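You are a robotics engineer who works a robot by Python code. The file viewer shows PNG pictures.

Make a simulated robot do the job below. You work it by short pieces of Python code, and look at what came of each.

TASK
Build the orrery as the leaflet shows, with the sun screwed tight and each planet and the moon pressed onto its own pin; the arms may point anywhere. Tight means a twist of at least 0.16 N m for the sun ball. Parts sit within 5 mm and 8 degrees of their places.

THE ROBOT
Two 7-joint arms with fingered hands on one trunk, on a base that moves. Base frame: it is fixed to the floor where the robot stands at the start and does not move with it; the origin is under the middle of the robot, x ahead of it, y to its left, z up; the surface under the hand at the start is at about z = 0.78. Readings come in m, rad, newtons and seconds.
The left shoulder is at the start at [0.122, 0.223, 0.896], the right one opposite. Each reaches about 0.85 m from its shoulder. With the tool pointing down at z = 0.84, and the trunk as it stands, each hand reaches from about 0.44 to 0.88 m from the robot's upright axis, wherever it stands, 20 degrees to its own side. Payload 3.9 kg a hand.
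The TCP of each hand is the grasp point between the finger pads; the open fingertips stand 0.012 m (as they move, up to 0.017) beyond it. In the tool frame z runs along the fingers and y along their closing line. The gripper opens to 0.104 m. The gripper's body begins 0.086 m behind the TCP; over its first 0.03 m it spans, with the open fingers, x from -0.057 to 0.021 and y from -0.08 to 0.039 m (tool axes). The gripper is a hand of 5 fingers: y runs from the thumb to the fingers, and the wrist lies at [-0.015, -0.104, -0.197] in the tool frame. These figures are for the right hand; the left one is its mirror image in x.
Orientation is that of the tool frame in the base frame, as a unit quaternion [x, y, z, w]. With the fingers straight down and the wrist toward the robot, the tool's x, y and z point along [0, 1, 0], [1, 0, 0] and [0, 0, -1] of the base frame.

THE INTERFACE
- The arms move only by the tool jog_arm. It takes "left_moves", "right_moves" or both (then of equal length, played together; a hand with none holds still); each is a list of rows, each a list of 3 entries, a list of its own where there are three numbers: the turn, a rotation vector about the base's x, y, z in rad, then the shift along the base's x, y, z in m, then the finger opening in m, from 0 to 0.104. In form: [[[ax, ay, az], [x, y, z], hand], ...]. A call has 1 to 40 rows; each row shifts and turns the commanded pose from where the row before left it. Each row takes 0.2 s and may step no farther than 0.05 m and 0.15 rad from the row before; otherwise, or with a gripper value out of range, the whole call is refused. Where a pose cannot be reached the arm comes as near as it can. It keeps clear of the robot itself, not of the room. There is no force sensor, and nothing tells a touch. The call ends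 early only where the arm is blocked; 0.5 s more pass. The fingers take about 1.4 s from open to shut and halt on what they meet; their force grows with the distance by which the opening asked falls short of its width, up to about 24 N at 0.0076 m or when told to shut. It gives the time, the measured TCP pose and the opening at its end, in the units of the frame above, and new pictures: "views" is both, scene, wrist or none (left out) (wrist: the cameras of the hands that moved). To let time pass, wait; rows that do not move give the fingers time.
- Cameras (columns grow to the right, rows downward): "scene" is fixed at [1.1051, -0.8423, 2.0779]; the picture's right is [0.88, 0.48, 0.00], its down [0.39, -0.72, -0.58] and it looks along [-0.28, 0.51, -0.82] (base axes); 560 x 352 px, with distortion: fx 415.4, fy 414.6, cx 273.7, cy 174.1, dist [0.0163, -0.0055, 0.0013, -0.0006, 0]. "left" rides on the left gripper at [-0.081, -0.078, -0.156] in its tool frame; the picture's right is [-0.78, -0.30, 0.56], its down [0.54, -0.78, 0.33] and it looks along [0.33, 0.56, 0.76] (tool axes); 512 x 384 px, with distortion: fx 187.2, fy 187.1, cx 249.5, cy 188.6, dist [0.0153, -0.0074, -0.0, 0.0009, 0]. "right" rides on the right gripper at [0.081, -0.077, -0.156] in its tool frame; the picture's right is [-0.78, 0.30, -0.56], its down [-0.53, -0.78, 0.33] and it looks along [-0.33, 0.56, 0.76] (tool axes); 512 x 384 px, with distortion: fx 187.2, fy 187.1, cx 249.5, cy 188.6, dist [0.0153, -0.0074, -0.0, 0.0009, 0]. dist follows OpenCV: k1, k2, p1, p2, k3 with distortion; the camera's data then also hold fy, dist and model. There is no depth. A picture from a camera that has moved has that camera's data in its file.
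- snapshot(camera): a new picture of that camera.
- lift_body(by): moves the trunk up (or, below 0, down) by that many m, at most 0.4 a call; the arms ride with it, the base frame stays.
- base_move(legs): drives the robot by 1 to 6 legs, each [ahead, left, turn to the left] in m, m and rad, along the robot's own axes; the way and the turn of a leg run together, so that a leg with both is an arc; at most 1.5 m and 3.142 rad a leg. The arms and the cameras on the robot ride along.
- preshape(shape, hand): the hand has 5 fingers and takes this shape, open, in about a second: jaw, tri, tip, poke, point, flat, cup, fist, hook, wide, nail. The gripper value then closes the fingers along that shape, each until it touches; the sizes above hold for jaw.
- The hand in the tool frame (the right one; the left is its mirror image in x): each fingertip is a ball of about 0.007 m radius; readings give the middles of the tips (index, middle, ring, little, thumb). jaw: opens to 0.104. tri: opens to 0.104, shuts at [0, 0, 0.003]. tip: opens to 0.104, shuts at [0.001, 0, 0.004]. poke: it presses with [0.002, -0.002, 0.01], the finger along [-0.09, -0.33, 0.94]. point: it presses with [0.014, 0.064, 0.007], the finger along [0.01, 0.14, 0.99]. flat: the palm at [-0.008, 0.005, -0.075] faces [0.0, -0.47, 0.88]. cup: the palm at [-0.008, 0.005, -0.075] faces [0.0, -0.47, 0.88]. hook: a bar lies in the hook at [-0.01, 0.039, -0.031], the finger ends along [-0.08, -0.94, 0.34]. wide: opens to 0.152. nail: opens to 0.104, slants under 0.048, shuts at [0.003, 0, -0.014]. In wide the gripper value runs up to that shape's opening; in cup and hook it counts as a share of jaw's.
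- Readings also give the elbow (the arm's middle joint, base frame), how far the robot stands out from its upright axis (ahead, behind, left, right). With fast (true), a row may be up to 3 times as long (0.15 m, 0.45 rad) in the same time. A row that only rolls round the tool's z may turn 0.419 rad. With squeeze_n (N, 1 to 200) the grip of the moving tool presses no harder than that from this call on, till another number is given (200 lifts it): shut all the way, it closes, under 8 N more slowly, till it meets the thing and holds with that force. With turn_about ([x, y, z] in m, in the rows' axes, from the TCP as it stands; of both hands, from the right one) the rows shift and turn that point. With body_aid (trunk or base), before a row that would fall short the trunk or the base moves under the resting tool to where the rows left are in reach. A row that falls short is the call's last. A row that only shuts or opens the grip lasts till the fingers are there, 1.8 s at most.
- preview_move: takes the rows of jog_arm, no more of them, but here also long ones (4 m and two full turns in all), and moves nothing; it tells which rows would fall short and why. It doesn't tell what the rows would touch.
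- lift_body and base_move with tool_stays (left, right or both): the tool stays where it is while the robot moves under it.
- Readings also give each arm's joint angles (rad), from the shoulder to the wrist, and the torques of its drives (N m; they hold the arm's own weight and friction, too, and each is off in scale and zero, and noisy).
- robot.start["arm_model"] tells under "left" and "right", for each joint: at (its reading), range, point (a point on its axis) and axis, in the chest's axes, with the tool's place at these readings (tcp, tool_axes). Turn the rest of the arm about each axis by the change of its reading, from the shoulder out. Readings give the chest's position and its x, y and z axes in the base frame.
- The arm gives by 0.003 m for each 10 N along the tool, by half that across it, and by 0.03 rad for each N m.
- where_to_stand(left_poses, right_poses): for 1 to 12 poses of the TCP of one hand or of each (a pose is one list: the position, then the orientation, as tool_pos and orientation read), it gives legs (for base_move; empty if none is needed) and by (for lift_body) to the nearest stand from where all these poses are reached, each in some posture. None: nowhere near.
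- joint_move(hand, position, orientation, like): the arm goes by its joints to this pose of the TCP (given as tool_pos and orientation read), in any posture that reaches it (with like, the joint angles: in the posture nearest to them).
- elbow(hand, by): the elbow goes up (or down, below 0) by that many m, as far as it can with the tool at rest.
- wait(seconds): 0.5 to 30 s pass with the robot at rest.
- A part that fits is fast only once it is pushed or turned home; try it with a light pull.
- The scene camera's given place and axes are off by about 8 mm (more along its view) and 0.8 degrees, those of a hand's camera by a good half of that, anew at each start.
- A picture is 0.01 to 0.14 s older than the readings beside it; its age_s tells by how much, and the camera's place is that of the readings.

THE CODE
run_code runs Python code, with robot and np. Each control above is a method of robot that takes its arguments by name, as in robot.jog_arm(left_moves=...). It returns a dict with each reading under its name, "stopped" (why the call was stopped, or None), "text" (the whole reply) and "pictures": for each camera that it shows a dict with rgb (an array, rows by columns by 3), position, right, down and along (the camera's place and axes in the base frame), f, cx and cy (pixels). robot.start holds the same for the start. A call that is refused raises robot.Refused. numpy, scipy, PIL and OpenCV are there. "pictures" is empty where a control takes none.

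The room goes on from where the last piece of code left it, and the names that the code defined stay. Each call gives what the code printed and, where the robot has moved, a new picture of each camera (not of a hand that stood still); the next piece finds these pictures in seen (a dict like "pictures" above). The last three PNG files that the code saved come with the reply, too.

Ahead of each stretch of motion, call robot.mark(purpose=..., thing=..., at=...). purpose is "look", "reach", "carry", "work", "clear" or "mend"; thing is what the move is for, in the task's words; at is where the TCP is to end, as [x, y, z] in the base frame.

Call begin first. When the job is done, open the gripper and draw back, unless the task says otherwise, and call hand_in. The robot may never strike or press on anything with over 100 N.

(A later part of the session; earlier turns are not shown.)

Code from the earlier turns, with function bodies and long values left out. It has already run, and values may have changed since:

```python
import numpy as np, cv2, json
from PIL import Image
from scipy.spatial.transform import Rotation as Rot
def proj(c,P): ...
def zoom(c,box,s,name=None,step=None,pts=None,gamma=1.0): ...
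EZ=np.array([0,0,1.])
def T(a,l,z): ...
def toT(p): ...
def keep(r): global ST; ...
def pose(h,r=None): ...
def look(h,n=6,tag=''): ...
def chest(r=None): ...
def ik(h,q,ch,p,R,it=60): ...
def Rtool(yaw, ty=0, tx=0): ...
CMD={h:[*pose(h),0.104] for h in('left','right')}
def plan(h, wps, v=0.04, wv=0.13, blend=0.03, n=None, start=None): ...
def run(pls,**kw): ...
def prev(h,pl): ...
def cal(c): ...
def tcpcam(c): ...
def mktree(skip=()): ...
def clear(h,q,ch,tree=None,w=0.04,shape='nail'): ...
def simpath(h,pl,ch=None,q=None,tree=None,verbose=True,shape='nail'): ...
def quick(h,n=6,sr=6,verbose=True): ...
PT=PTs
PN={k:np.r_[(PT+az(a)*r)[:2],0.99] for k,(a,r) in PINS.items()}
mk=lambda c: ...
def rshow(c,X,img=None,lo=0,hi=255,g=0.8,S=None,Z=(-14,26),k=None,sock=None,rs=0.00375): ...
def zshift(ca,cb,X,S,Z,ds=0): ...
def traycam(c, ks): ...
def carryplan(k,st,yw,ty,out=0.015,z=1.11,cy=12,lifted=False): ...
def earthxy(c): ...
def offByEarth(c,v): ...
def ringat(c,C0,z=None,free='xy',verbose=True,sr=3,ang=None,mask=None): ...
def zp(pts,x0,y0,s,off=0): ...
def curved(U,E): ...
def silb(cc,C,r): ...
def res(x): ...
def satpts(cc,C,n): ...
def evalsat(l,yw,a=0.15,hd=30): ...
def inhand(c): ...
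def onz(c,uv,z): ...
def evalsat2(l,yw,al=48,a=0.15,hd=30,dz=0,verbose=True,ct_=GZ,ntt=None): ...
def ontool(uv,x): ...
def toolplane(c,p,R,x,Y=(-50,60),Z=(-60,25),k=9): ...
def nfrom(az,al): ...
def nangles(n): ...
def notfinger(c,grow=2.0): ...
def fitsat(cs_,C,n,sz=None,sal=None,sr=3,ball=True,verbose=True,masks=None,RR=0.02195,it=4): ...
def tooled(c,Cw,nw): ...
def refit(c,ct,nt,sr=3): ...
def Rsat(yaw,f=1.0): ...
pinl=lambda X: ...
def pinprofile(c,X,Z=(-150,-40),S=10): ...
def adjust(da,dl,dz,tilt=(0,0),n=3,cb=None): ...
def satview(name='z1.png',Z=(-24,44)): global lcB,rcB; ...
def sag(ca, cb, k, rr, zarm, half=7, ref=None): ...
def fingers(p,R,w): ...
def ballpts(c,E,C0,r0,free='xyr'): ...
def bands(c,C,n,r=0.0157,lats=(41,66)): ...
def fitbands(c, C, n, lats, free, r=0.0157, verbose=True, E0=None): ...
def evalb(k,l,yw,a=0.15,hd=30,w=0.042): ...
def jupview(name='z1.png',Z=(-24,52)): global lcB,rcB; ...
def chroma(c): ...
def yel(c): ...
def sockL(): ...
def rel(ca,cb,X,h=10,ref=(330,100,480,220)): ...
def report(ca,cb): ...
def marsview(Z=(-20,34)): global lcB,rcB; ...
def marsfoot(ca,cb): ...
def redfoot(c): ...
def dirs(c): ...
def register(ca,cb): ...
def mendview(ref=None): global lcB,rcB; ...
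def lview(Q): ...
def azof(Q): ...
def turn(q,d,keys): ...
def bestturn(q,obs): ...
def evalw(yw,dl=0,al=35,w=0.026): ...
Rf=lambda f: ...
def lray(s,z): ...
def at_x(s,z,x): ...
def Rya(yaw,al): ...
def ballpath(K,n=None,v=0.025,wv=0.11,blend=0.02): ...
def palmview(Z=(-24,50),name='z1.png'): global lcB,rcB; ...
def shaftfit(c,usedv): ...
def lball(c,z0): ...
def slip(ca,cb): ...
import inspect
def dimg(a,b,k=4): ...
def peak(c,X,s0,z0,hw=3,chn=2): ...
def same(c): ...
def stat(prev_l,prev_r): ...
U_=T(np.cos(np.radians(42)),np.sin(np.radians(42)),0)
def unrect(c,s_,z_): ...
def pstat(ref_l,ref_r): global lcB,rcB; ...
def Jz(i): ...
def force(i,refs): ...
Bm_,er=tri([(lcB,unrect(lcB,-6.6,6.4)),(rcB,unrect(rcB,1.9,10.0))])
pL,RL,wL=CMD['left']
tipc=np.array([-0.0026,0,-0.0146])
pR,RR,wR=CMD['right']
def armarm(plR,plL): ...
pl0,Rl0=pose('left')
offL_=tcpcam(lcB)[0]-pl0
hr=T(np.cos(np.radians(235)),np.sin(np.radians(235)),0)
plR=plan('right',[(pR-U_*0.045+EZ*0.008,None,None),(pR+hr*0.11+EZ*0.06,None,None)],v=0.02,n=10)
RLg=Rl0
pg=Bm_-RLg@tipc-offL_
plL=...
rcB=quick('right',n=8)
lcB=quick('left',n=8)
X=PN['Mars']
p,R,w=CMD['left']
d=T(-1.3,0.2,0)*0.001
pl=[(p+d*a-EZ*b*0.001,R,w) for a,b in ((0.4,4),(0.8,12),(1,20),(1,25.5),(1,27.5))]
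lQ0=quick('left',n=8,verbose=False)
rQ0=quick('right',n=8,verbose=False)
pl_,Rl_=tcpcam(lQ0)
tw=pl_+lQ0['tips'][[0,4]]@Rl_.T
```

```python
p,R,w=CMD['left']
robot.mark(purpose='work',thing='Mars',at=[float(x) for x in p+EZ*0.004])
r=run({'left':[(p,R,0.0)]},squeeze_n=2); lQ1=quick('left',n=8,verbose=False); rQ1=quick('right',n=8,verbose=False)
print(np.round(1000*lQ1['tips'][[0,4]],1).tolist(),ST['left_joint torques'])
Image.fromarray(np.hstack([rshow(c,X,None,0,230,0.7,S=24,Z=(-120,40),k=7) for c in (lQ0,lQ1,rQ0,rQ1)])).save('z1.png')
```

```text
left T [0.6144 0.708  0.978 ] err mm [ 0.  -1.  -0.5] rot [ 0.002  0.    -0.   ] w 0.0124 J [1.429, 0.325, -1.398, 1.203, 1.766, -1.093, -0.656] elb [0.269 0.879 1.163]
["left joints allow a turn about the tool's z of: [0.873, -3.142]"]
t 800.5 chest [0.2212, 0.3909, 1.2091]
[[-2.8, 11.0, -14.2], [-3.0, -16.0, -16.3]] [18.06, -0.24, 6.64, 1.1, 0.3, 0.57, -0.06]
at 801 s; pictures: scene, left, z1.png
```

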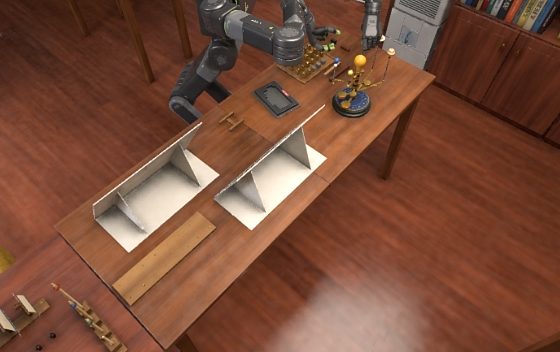

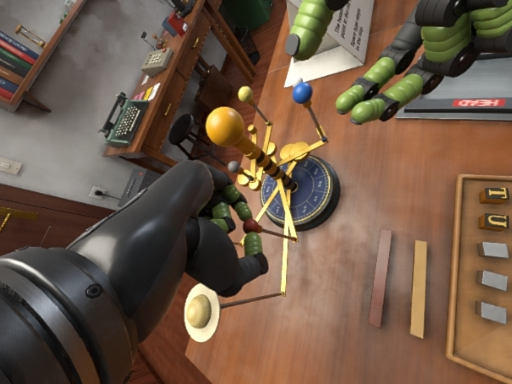

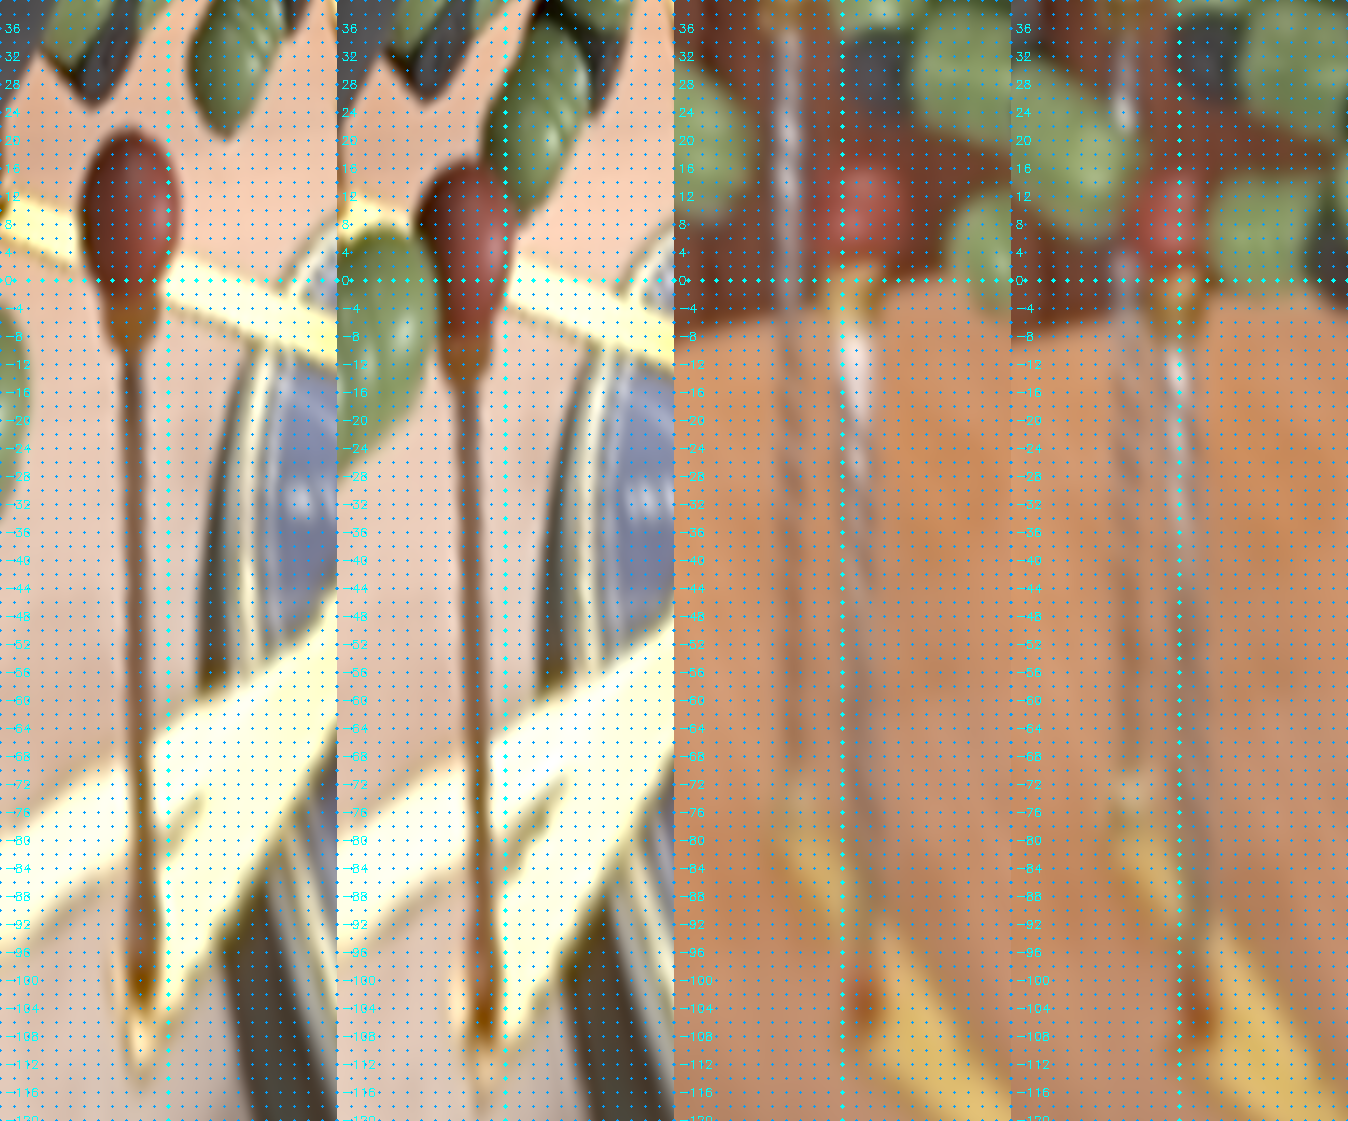

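```python
p,R,w=CMD['left']
r=run({'left':[(p+EZ*0.001*b,R,0.0) for b in (1.5,3.5,5.0)]}); lQ2=quick('left',n=8,verbose=False); rQ2=quick('right',n=8,verbose=False)
print(np.round(1000*lQ2['tips'][[0,4]],1).tolist(),ST['left_joint torques'])
def sameR(c):
    c2=dict(rQ0); c2['rgbf']=c['rgbf']; return c2
Image.fromarray(np.hstack([rshow(c,X,None,0,230,0.7,S=16,Z=(-120,30),k=7) for c in (lQ0,lQ1,lQ2,sameR(rQ0),sameR(rQ1),sameR(rQ2))])).save('z1.png')
```

```text
left T [0.615  0.7073 0.9837] err mm [ 0.6 -1.7  0.2] rot [ 0.002  0.    -0.002] w 0.01 J [1.436, 0.326, -1.395, 1.208, 1.766, -1.1, -0.651] elb [0.27  0.879 1.167]
["left joints allow a turn about the tool's z of: [0.873, -3.142]"]
t 801.7 chest [0.2212, 0.3909, 1.2092]
[[-2.7, 10.5, -12.5], [-2.8, -14.7, -16.1]] [18.52, 1.2, 6.83, 0.97, 0.38, 0.55, 0.03]
at 802 s; pictures: scene, left, z1.png
```

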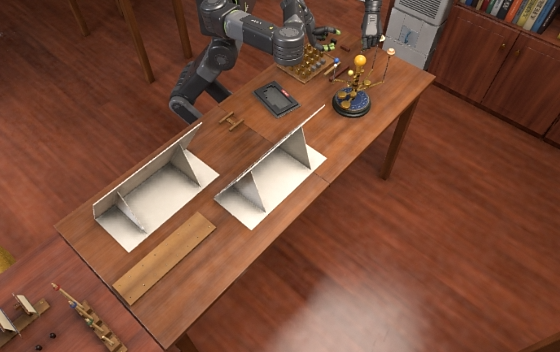

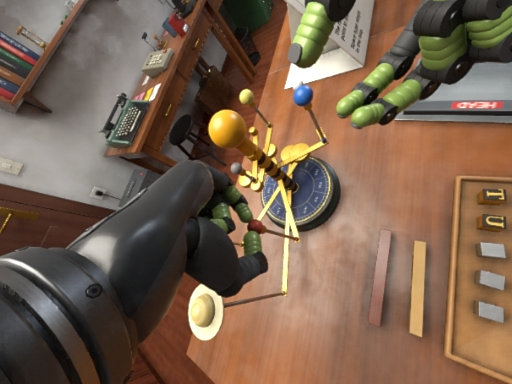

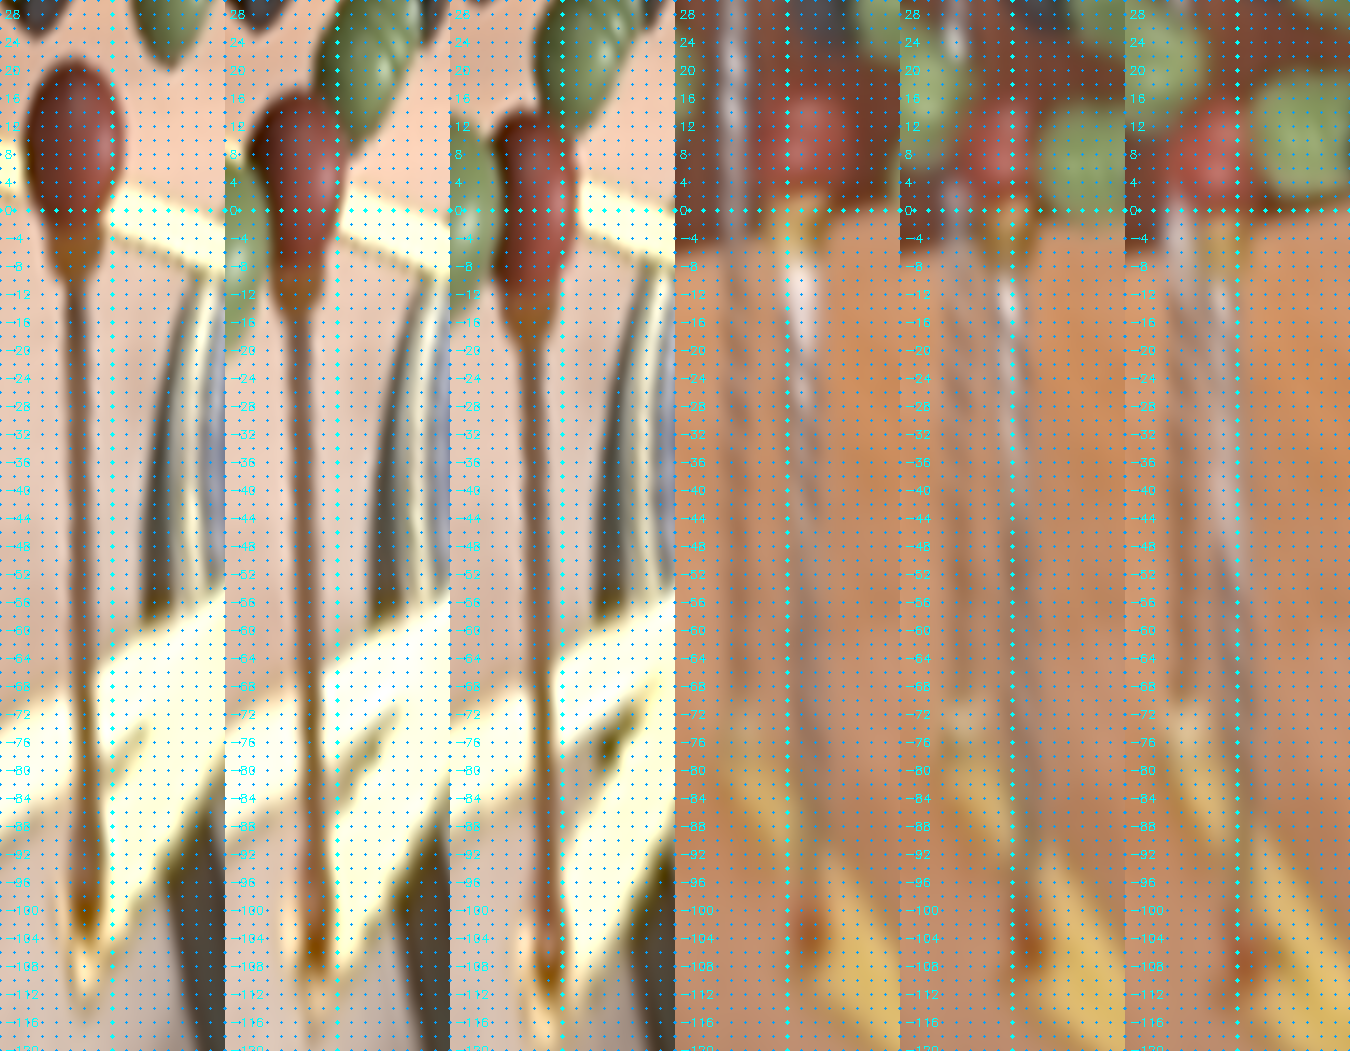

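```python
p,R,w=CMD['left']; d=T(-5.3,-1.6,0)*0.001
robot.mark(purpose='reach',thing='Mars',at=[float(x) for x in p+d-EZ*0.0075])
r=run({'left':[(p,R,0.03),(p+d*0.2,R,0.03),(p+d*0.6-EZ*0.002,R,0.03),(p+d-EZ*0.0055,R,0.03),(p+d-EZ*0.0075,R,0.03)]})
lQ3=quick('left',n=8,verbose=False); rQ3=quick('right',n=8,verbose=False)
pl_,Rl_=tcpcam(lQ3); tw=pl_+lQ3['tips'][[0,4]]@Rl_.T; print(np.round(1000*lQ3['tips'][[0,4]],1).tolist(),'tips-oldball',np.round(1000*toT(tw.mean(0)-Bm_),1))
Image.fromarray(np.hstack([rshow(c,X,None,0,230,0.7,S=30,Z=(-30,40),k=11,sock=[tw.mean(0),tw[0],tw[1]]) for c in (lQ3,rQ3)])).save('z1.png')
```

```text
left T [0.6101 0.7074 0.9759] err mm [ 1.1 -0.  -0.1] rot [ 0.002  0.    -0.   ] w 0.0305 J [1.422, 0.344, -1.398, 1.239, 1.756, -1.086, -0.639] elb [0.262 0.882 1.158]
["left joints allow a turn about the tool's z of: [0.873, -3.142]"]
t 803.9 chest [0.2211, 0.3911, 1.2091]
[[-2.1, 23.1, -14.1], [-1.1, -23.6, -15.5]] tips-oldball [-4.7 -1.3 -0.7]
at 804 s; pictures: scene, left, z1.png
```

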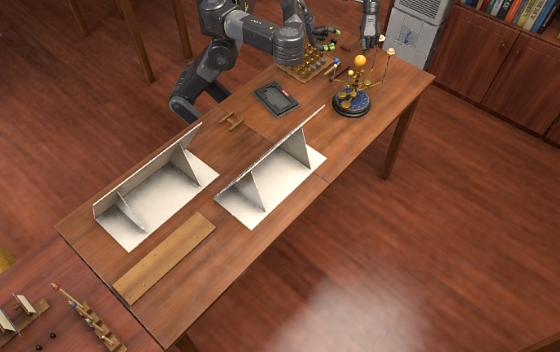

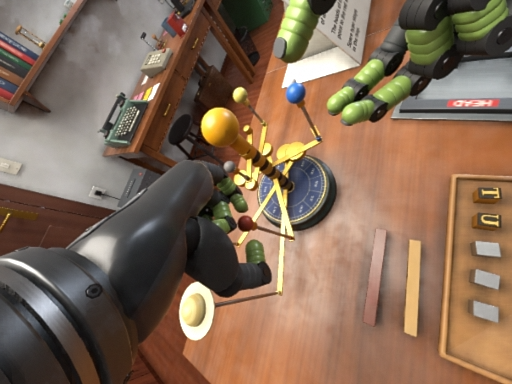

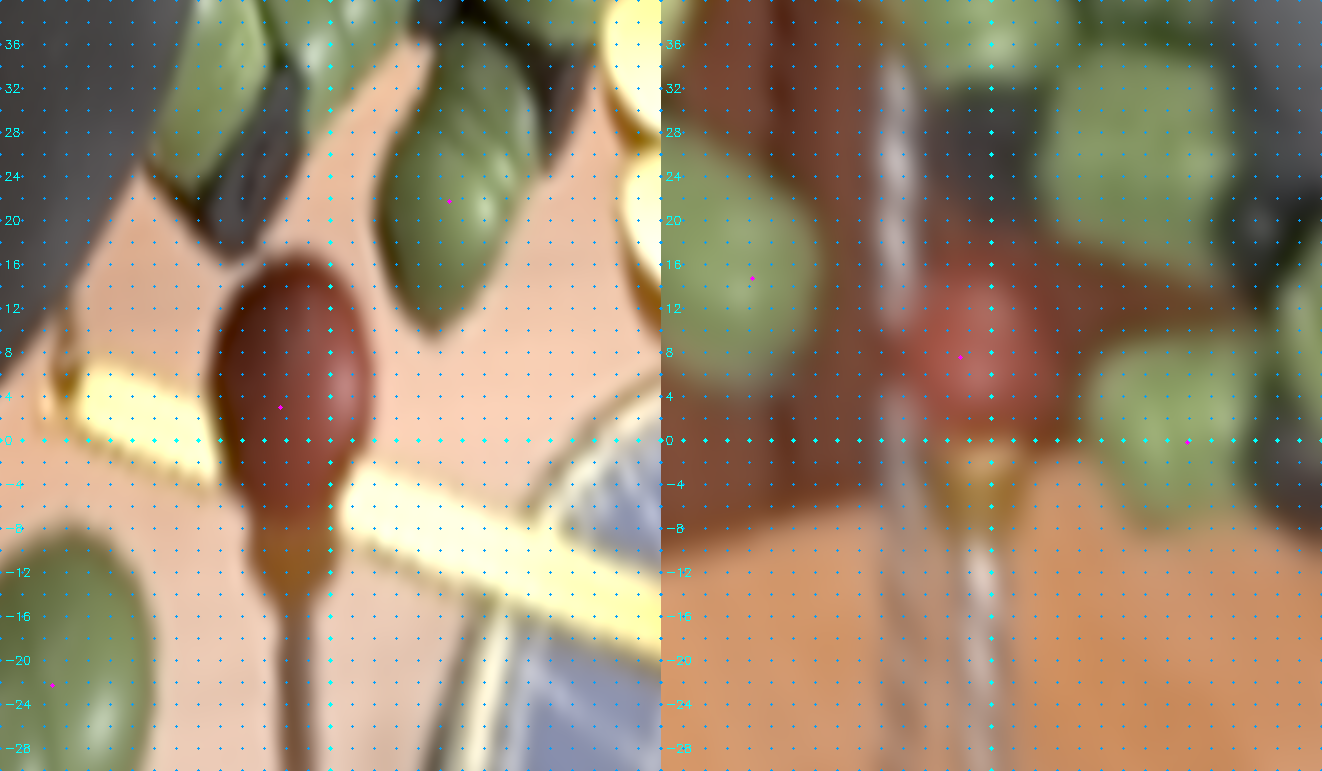

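```python
p,R,w=CMD['left']; p1=p+R[:,1]*0.0024
robot.mark(purpose='work',thing='Mars',at=[float(x) for x in p1+EZ*0.004])
r=run({'left':[((p+p1)/2,R,0.03),(p1,R,0.022),(p1,R,0.011)]},squeeze_n=3); lQ4=quick('left',n=8,verbose=False); rQ4=quick('right',n=8,verbose=False)
print(np.round(1000*lQ4['tips'][[0,4]],1).tolist(),ST['left_joint torques'])
Image.fromarray(np.hstack([rshow(c,X,None,0,230,0.7,S=20,Z=(-120,30),k=8) for c in (lQ3,lQ4,sameR(rQ3),sameR(rQ4))])).save('z1.png')
```

```text
left T [0.6115 0.7037 0.9748] err mm [ 1.  -1.8 -1.2] rot [ 0.002  0.    -0.002] w 0.0131 J [1.422, 0.337, -1.398, 1.236, 1.752, -1.084, -0.634] elb [0.261 0.878 1.159]
["left joints allow a turn about the tool's z of: [0.873, -3.142]"]
t 805.9 chest [0.2212, 0.3909, 1.2092]
[[-3.4, 11.9, -13.8], [-2.0, -15.0, -15.8]] [18.69, 0.34, 7.25, 0.99, 0.34, 0.57, -0.01]
at 806 s; pictures: scene, left, z1.png
```

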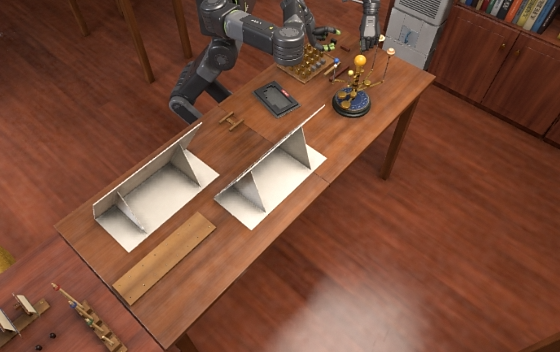

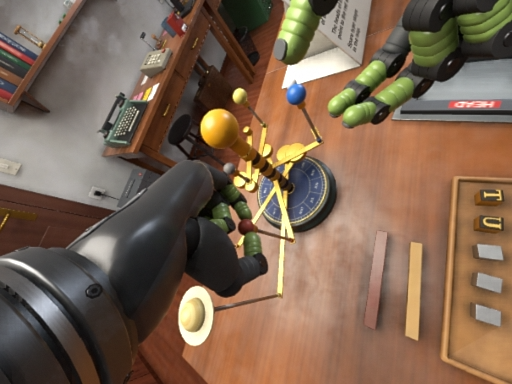

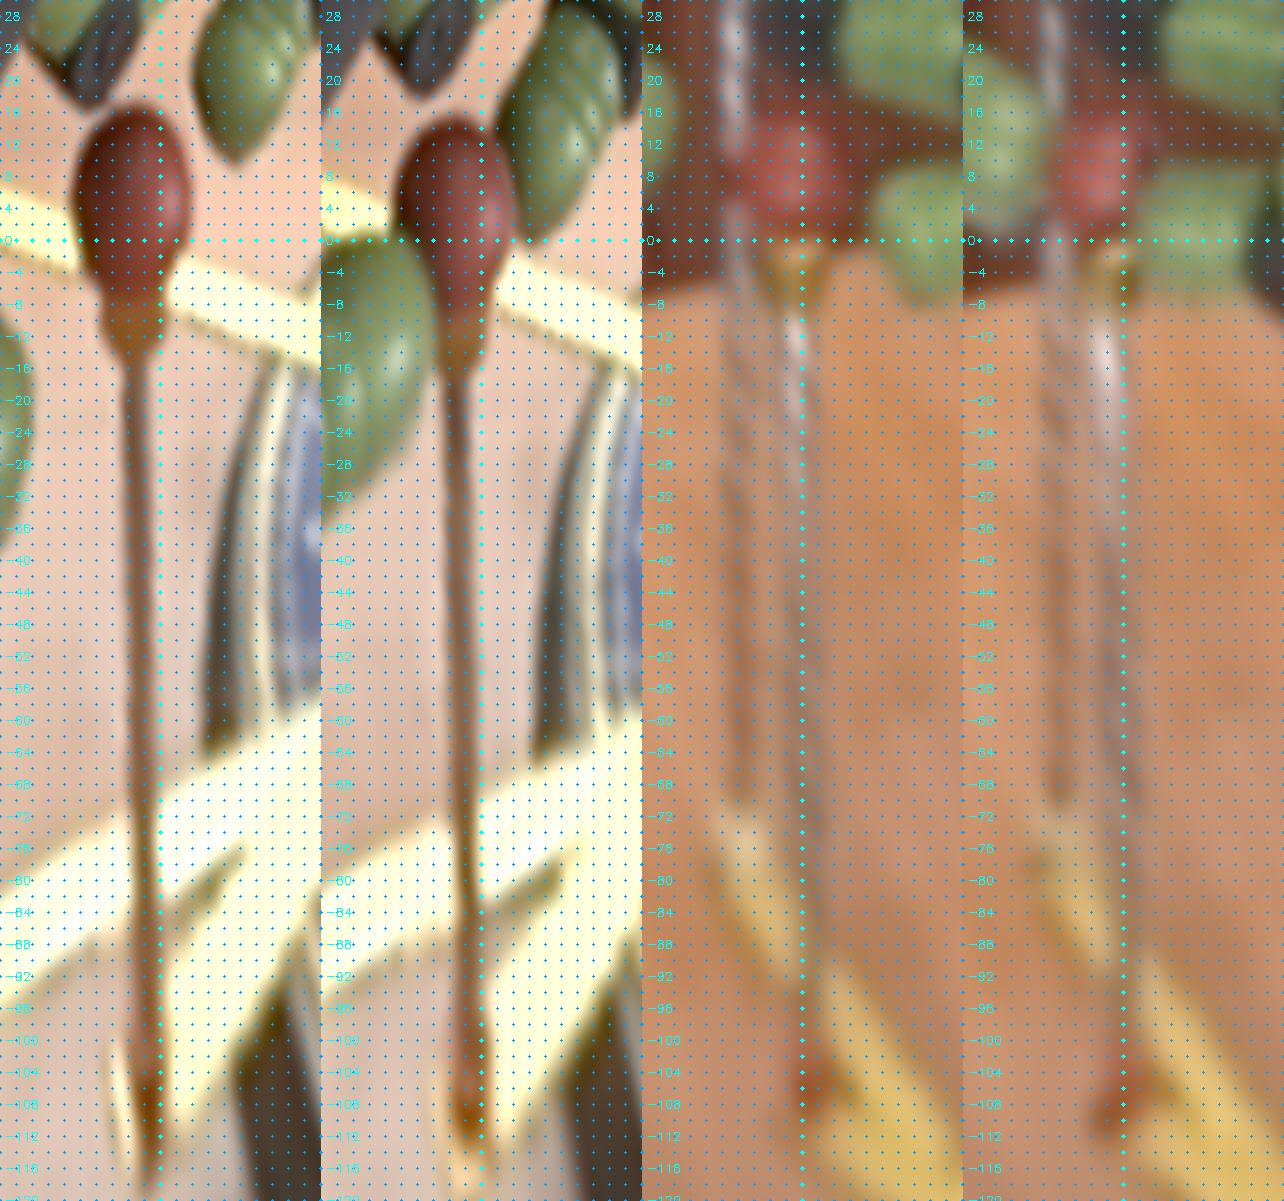

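```python
p,R,w=CMD['left']
r=run({'left':[(p+EZ*0.001*b,R,w) for b in (1.5,3,4.3)]}); lQ5=quick('left',n=8,verbose=False); rQ5=quick('right',n=8,verbose=False)
print(np.round(1000*lQ5['tips'][[0,4]],1).tolist(),ST['left_joint torques'])
Image.fromarray(np.hstack([rshow(c,X,None,0,230,0.7,S=20,Z=(-120,30),k=8) for c in (lQ4,lQ5,sameR(rQ4),sameR(rQ5))])).save('z1.png')
Image.fromarray(np.vstack([zoom(c,(232,208,312,252),14,None,10,gamma=0.7) for c in (lQ4,lQ5)])).save('z2.png')
```

```text
left T [0.6105 0.7056 0.9797] err mm [-0.   0.1 -0.6] rot [ 0.002 -0.002  0.   ] w 0.0125 J [1.428, 0.339, -1.395, 1.236, 1.754, -1.093, -0.632] elb [0.268 0.879 1.165]
["left joints allow a turn about the tool's z of: [0.873, -3.142]"]
t 807.0 chest [0.2211, 0.3909, 1.2092]
[[-3.4, 11.9, -13.8], [-2.4, -15.9, -15.5]] [17.76, 0.54, 6.82, 0.4, 0.4, 0.6, -0.03]
at 807 s; pictures: scene, left, z1.png, z2.png
```

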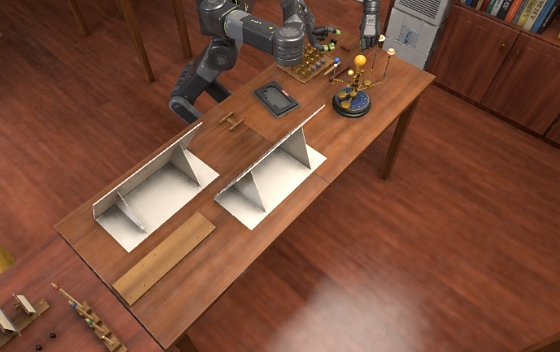

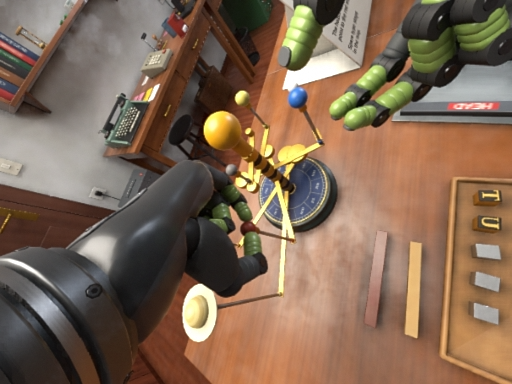

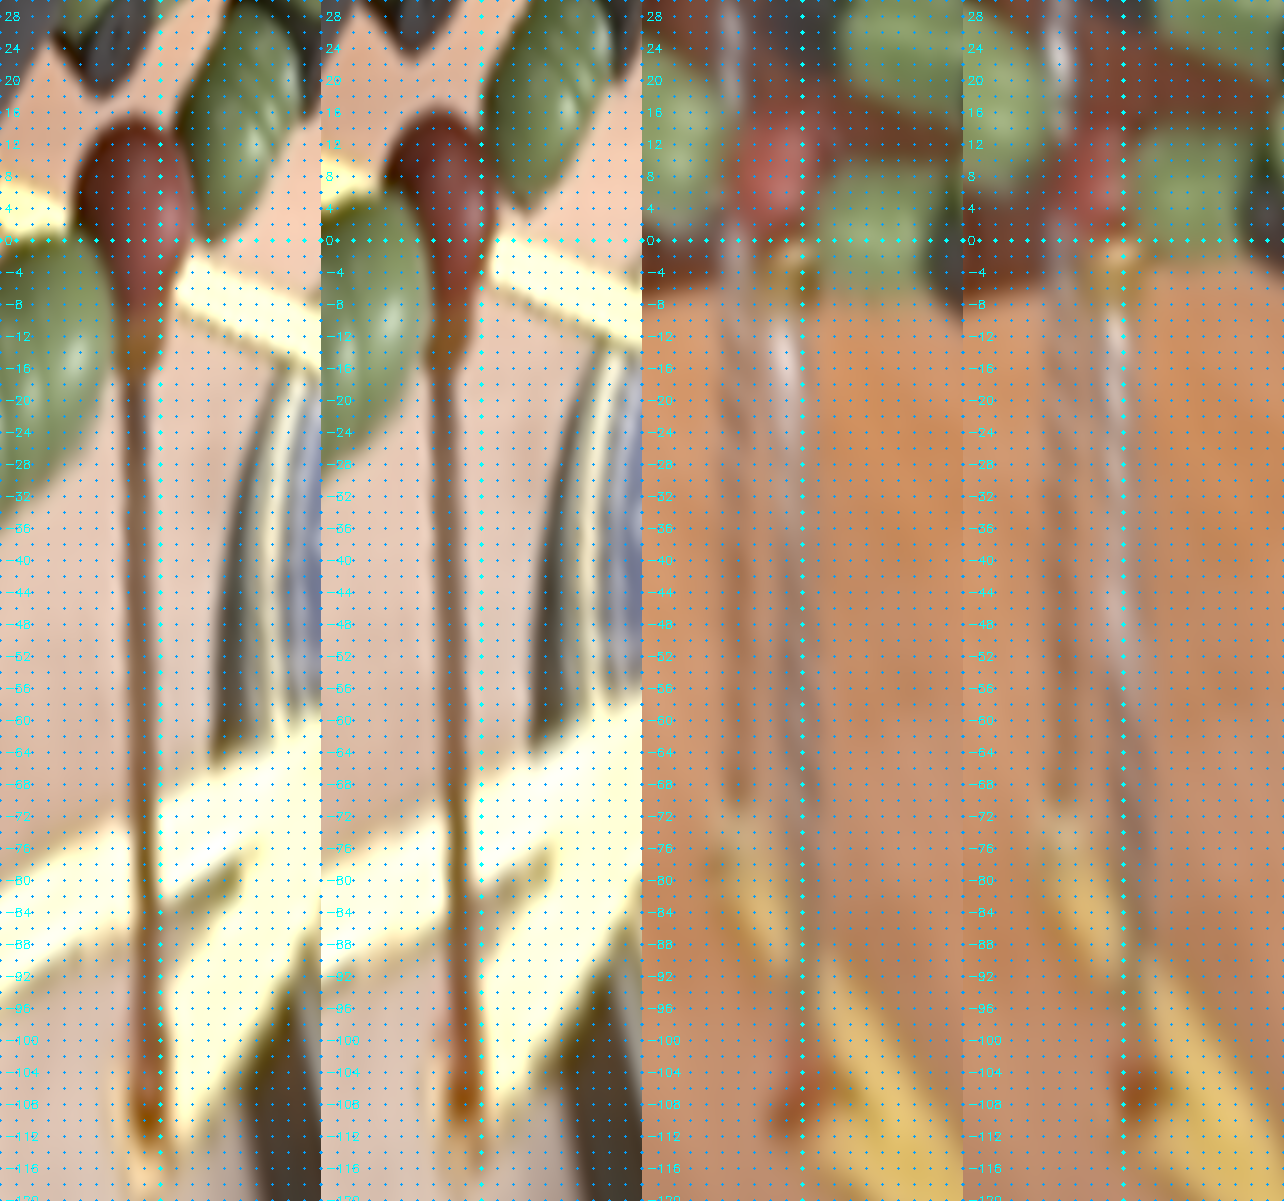

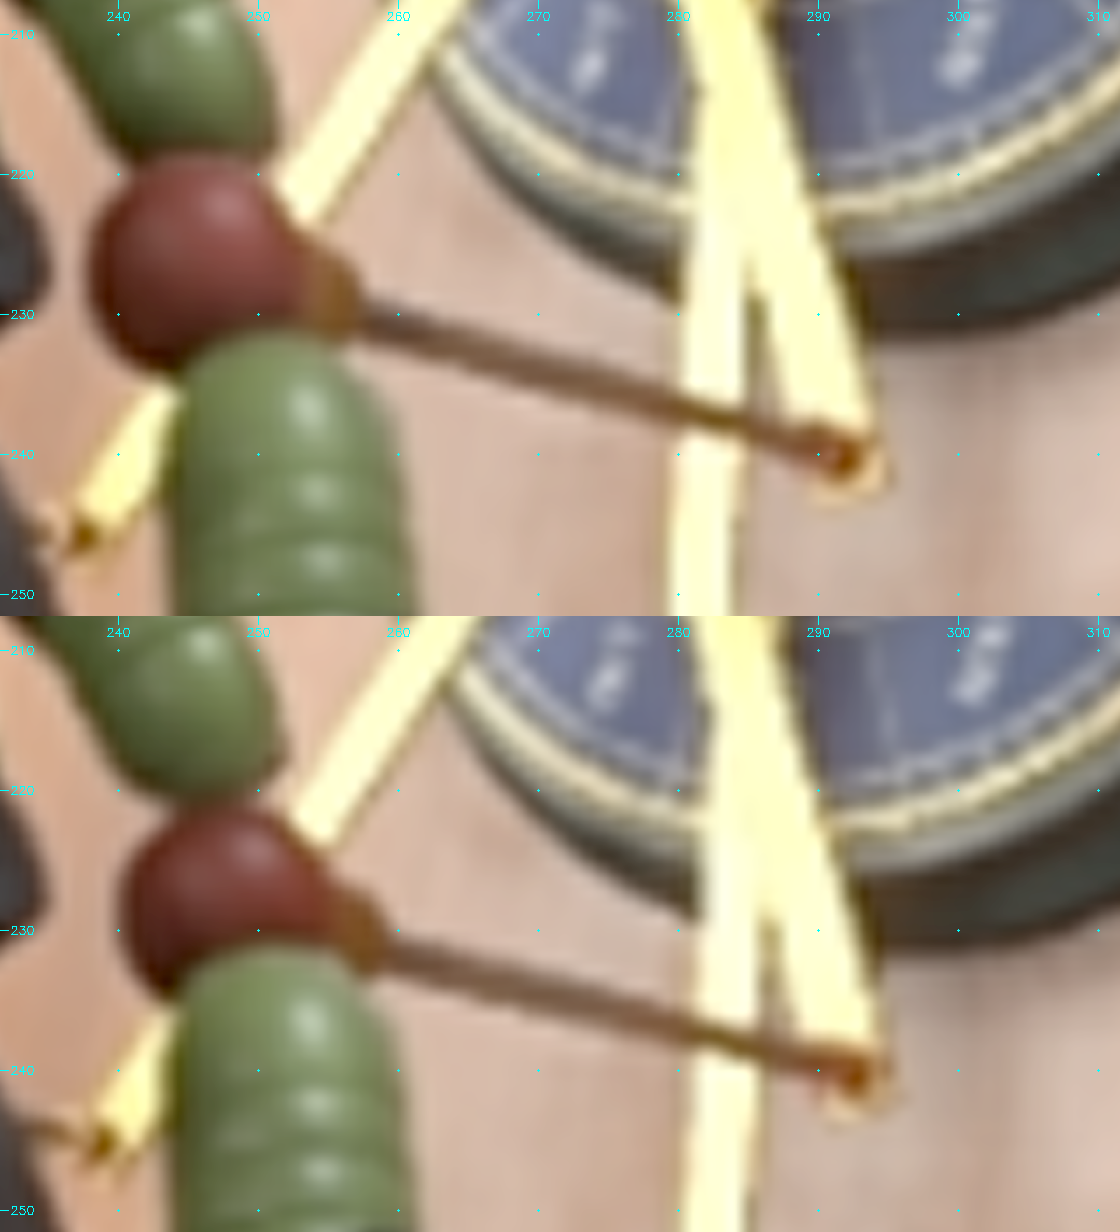

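```python
p,R,w=CMD['left']; pr,Rr,wr=CMD['right']
bk=T(np.cos(np.radians(160)),np.sin(np.radians(160)),0)
plL=[(p,R,0.04),(p+EZ*0.001,R,0.04)]+plan('left',[(p+EZ*0.06,None,0.05),(p+EZ*0.09+bk*0.17,None,0.07)],v=0.025,start=(p+EZ*0.001,R,0.04))
plR=[(pr,Rr,wr)]*2+plan('right',[(pr+T(-0.02,-0.07,0.08),None,0.07)],n=len(plL)-2)
simpath('left',plL,tree=mktree(('pinMars',)),shape='nail'); simpath('right',plR,tree=mktree(()),shape='tri'); print(min(armarm(plR,plL)),len(plL))
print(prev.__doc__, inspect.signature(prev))
```

```text
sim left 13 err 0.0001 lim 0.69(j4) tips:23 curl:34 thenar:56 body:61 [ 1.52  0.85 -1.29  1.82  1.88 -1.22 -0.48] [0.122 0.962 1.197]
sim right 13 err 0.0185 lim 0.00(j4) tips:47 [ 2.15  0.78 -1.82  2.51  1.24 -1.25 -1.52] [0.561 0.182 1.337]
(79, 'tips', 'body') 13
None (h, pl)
at 807 s; pictures: none, as the robot has not moved
```

```python
for d in ((0,0,0.07),(0.0,-0.03,0.08),(0.02,-0.05,0.09),(-0.01,0.0,0.06)):
    plR=[(pr,Rr,wr)]*2+plan('right',[(pr+T(*d),None,0.06)],n=len(plL)-2); simpath('right',plR,tree=mktree(()),shape='tri'); print(d,min(armarm(plR,plL)), {k:int(v*1000) for k,v in clear('right',ik('right',np.array(ST['right_joint angles']),chest(),plR[-1][0],Rr,60)[0],chest(),mktree(()),0.06,'tri').items() if v<0.12})
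```

```text
sim right 13 err 0.0002 lim 0.14(j4) tips:48 [ 1.89  0.63 -1.65  2.35  1.12 -1.38 -1.55] [0.587 0.244 1.288]
(0, 0, 0.07) (60, 'tips', 'tips') {'tips': 86}
sim right 13 err 0.0002 lim 0.08(j4) tips:48 [ 1.92  0.73 -1.64  2.43  1.17 -1.38 -1.58] [0.583 0.21  1.292]
(0.0, -0.03, 0.08) (75, 'tips', 'tips') {'tips': 88}
sim right 13 err 0.0001 lim 0.08(j4) tips:46 [ 1.95  0.84 -1.64  2.43  1.22 -1.34 -1.69] [0.575 0.173 1.291]
(0.02, -0.05, 0.09) (79, 'tips', 'body') {'tips': 90}
sim right 13 err 0.0001 lim 0.13(j4) tips:48 [ 1.87  0.6  -1.66  2.38  1.09 -1.39 -1.51] [0.588 0.253 1.284]
(-0.01, 0.0, 0.06) (62, 'tips', 'tips') {'tips': 84}
at 807 s; pictures: none, as the robot has not moved
```

```python
plR=[(pr,Rr,wr)]*2+plan('right',[(pr+T(0,-0.02,0.075),None,0.06)],n=len(plL)-2)
robot.mark(purpose='clear',thing='Mars',at=[float(x) for x in plL[-1][0]])
r=run({'left':plL,'right':plR},squeeze_n=200)
lE=quick('left',n=12); rEnd=quick('right',n=12); sEnd=look('scene',8)
def around(c,Xc,half,s):
    u=proj(cal(c) if c['cam']!='scene' else c,Xc); return zoom(c,(u[0]-half,u[1]-half,u[0]+half,u[1]+half),s,gamma=0.75)
Cc=np.r_[PT[:2],0.93]
Image.fromarray(around(lE,Cc,100,6)).save('z1.png'); Image.fromarray(around(rEnd,Cc,90,6)).save('z2.png'); Image.fromarray(zoom(sEnd,(200,0,440,160),5)).save('z3.png')
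```

```text
left T [0.4509 0.7621 1.0683] err mm [ 0.1 -1.5 -2. ] rot [ 0.002  0.    -0.   ] w 0.0701 J [1.506, 0.846, -1.286, 1.831, 1.866, -1.216, -0.473] elb [0.123 0.964 1.198]
right T [0.5385 0.5876 1.1177] err mm [0.8 3.1 0.2] rot [ 0.001 -0.002 -0.008] w 0.0594 J [1.892, 0.682, -1.642, 2.402, 1.133, -1.382, -1.562] elb [0.586 0.226 1.29 ]
["left joints allow a turn about the tool's z of: [2.618, -3.665]", "right joints allow a turn about the tool's z of: [3.142, -2.094]"]
t 811.2 chest [0.219, 0.3906, 1.2133]
loc 73 med 0.08 [0.3 0.2 1.  2.3 0.8 0.3]
loc 42 med 0.12 [-0.1 -0.5 -0.3  0.9  0.1 -5.1]
at 811 s; pictures: scene, right, left, z1.png, z2.png, z3.png
```

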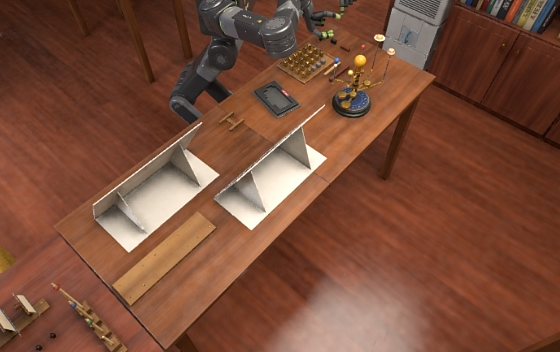

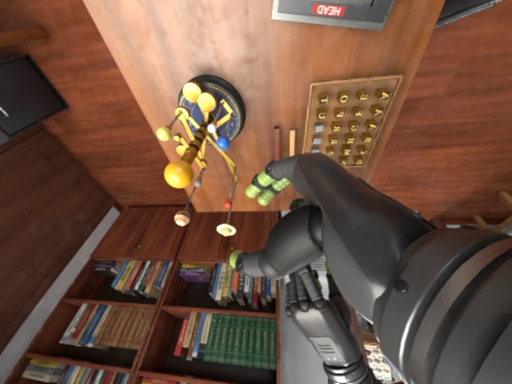

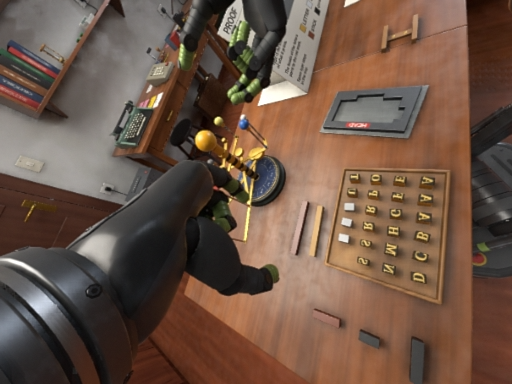

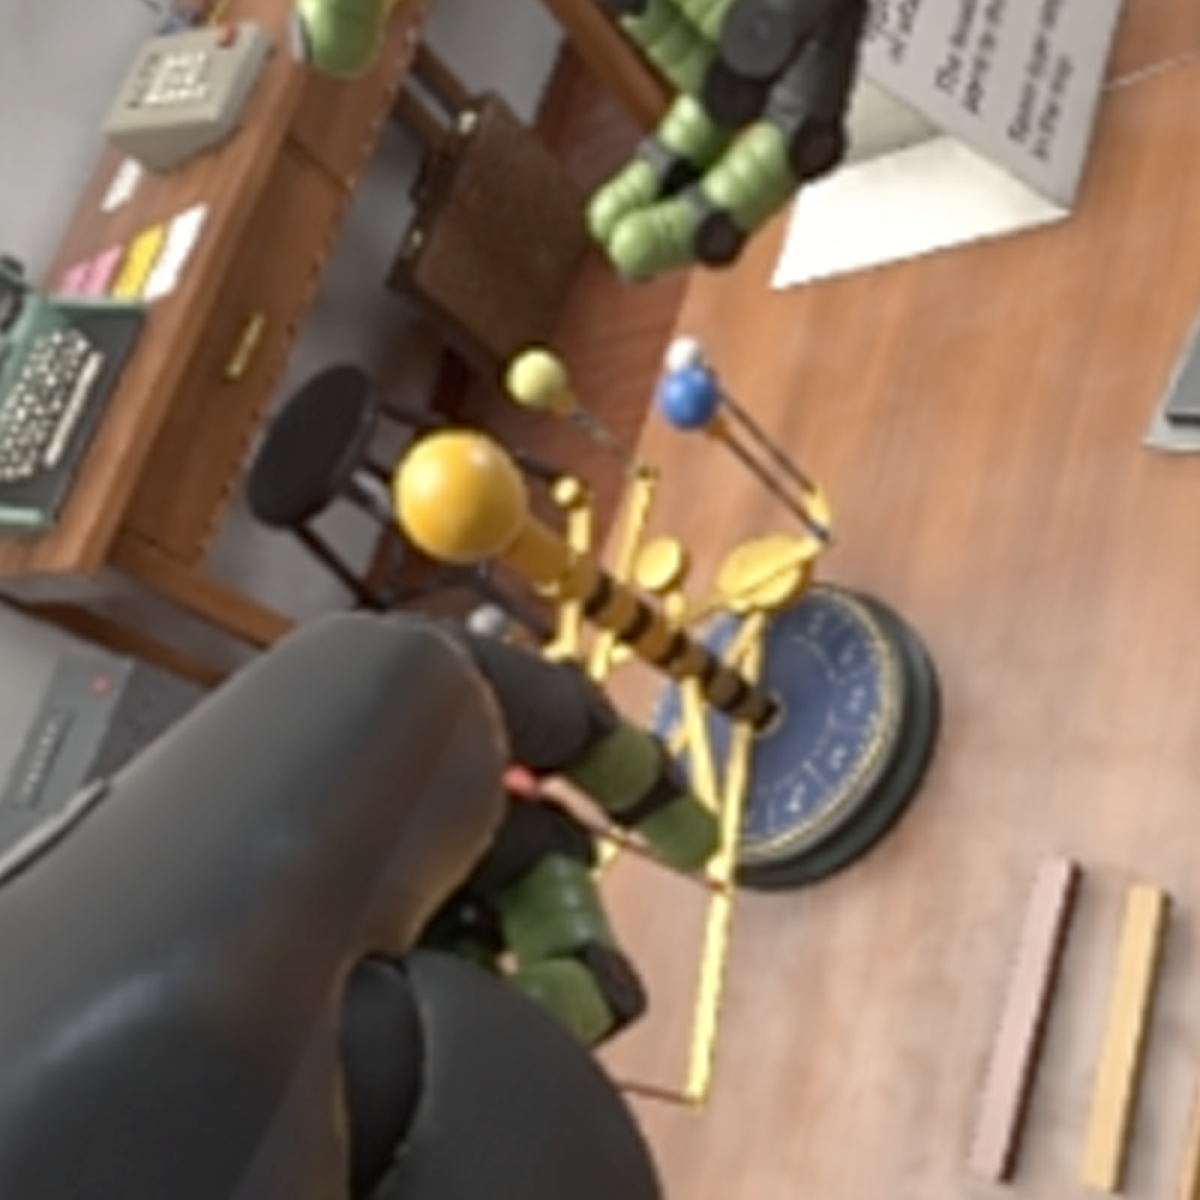

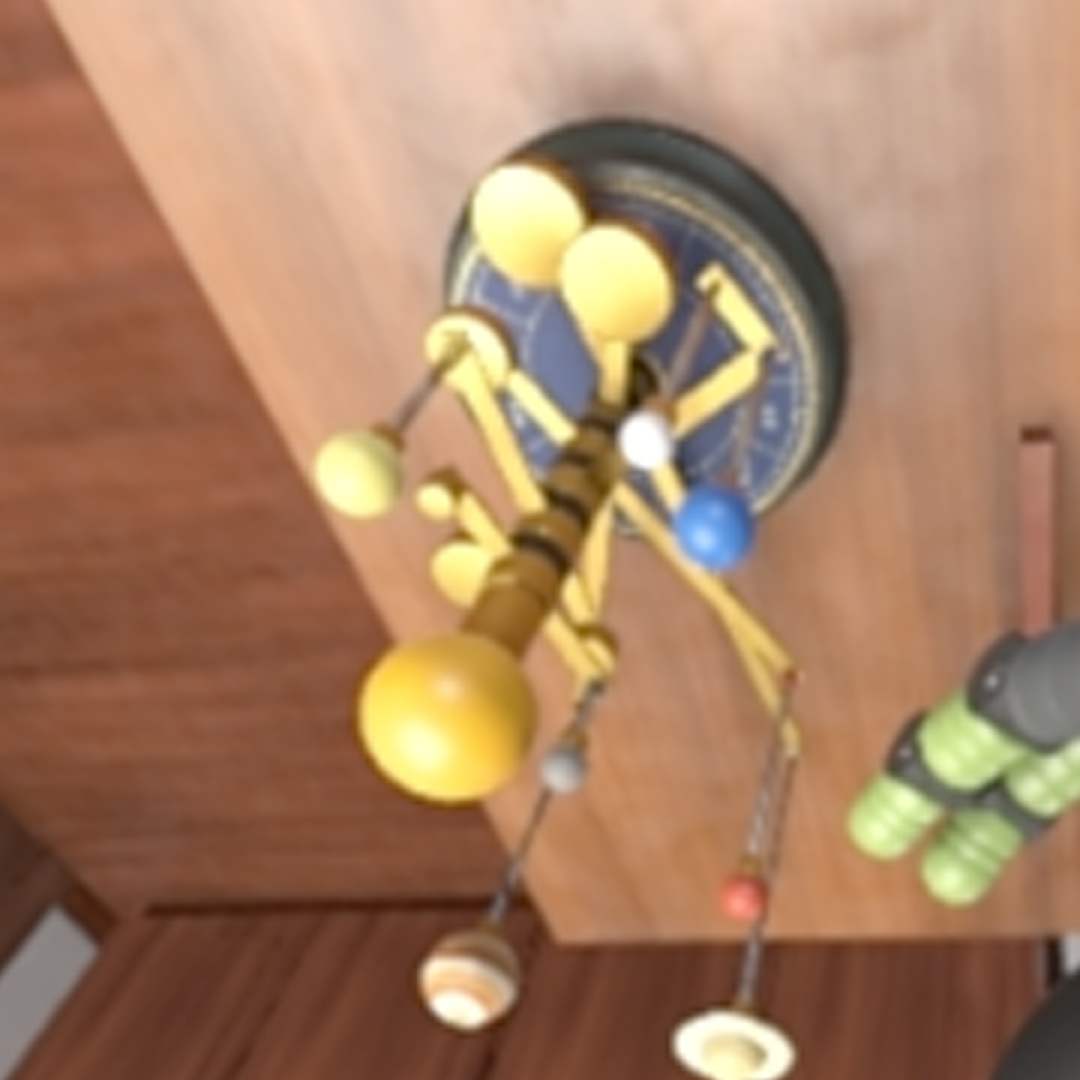

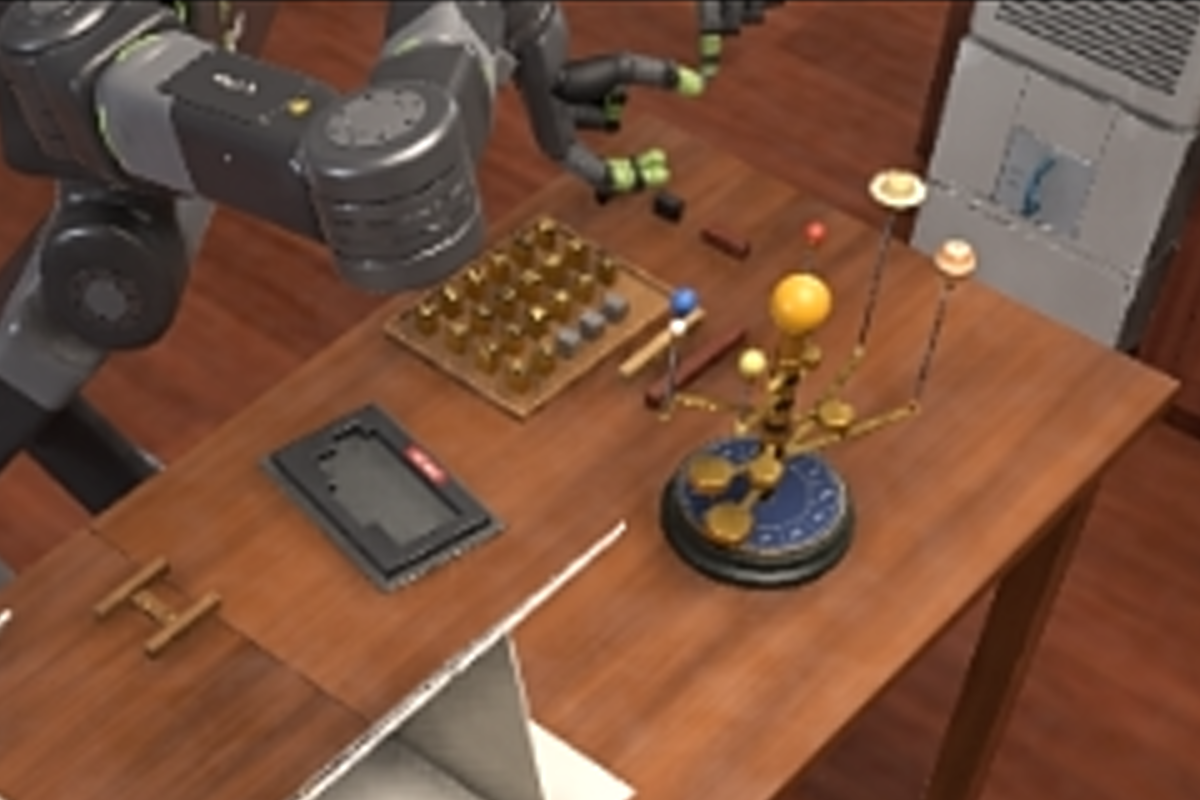

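```python
a0_=robot.start['pictures']['scene']['rgb']; box=(30,10,450,320)
Image.fromarray(np.vstack([zoom(a0_,box,2.4),zoom(sEnd,box,2.4)])).save('z1.png')
Image.fromarray(zoom(np.clip(128+2.5*(sEnd['rgbf']-a0_.astype(float)),0,255).astype(np.uint8),(0,0,560,352),2.4)).save('z2.png')
```

```text
at 811 s; pictures: z1.png, z2.png
```

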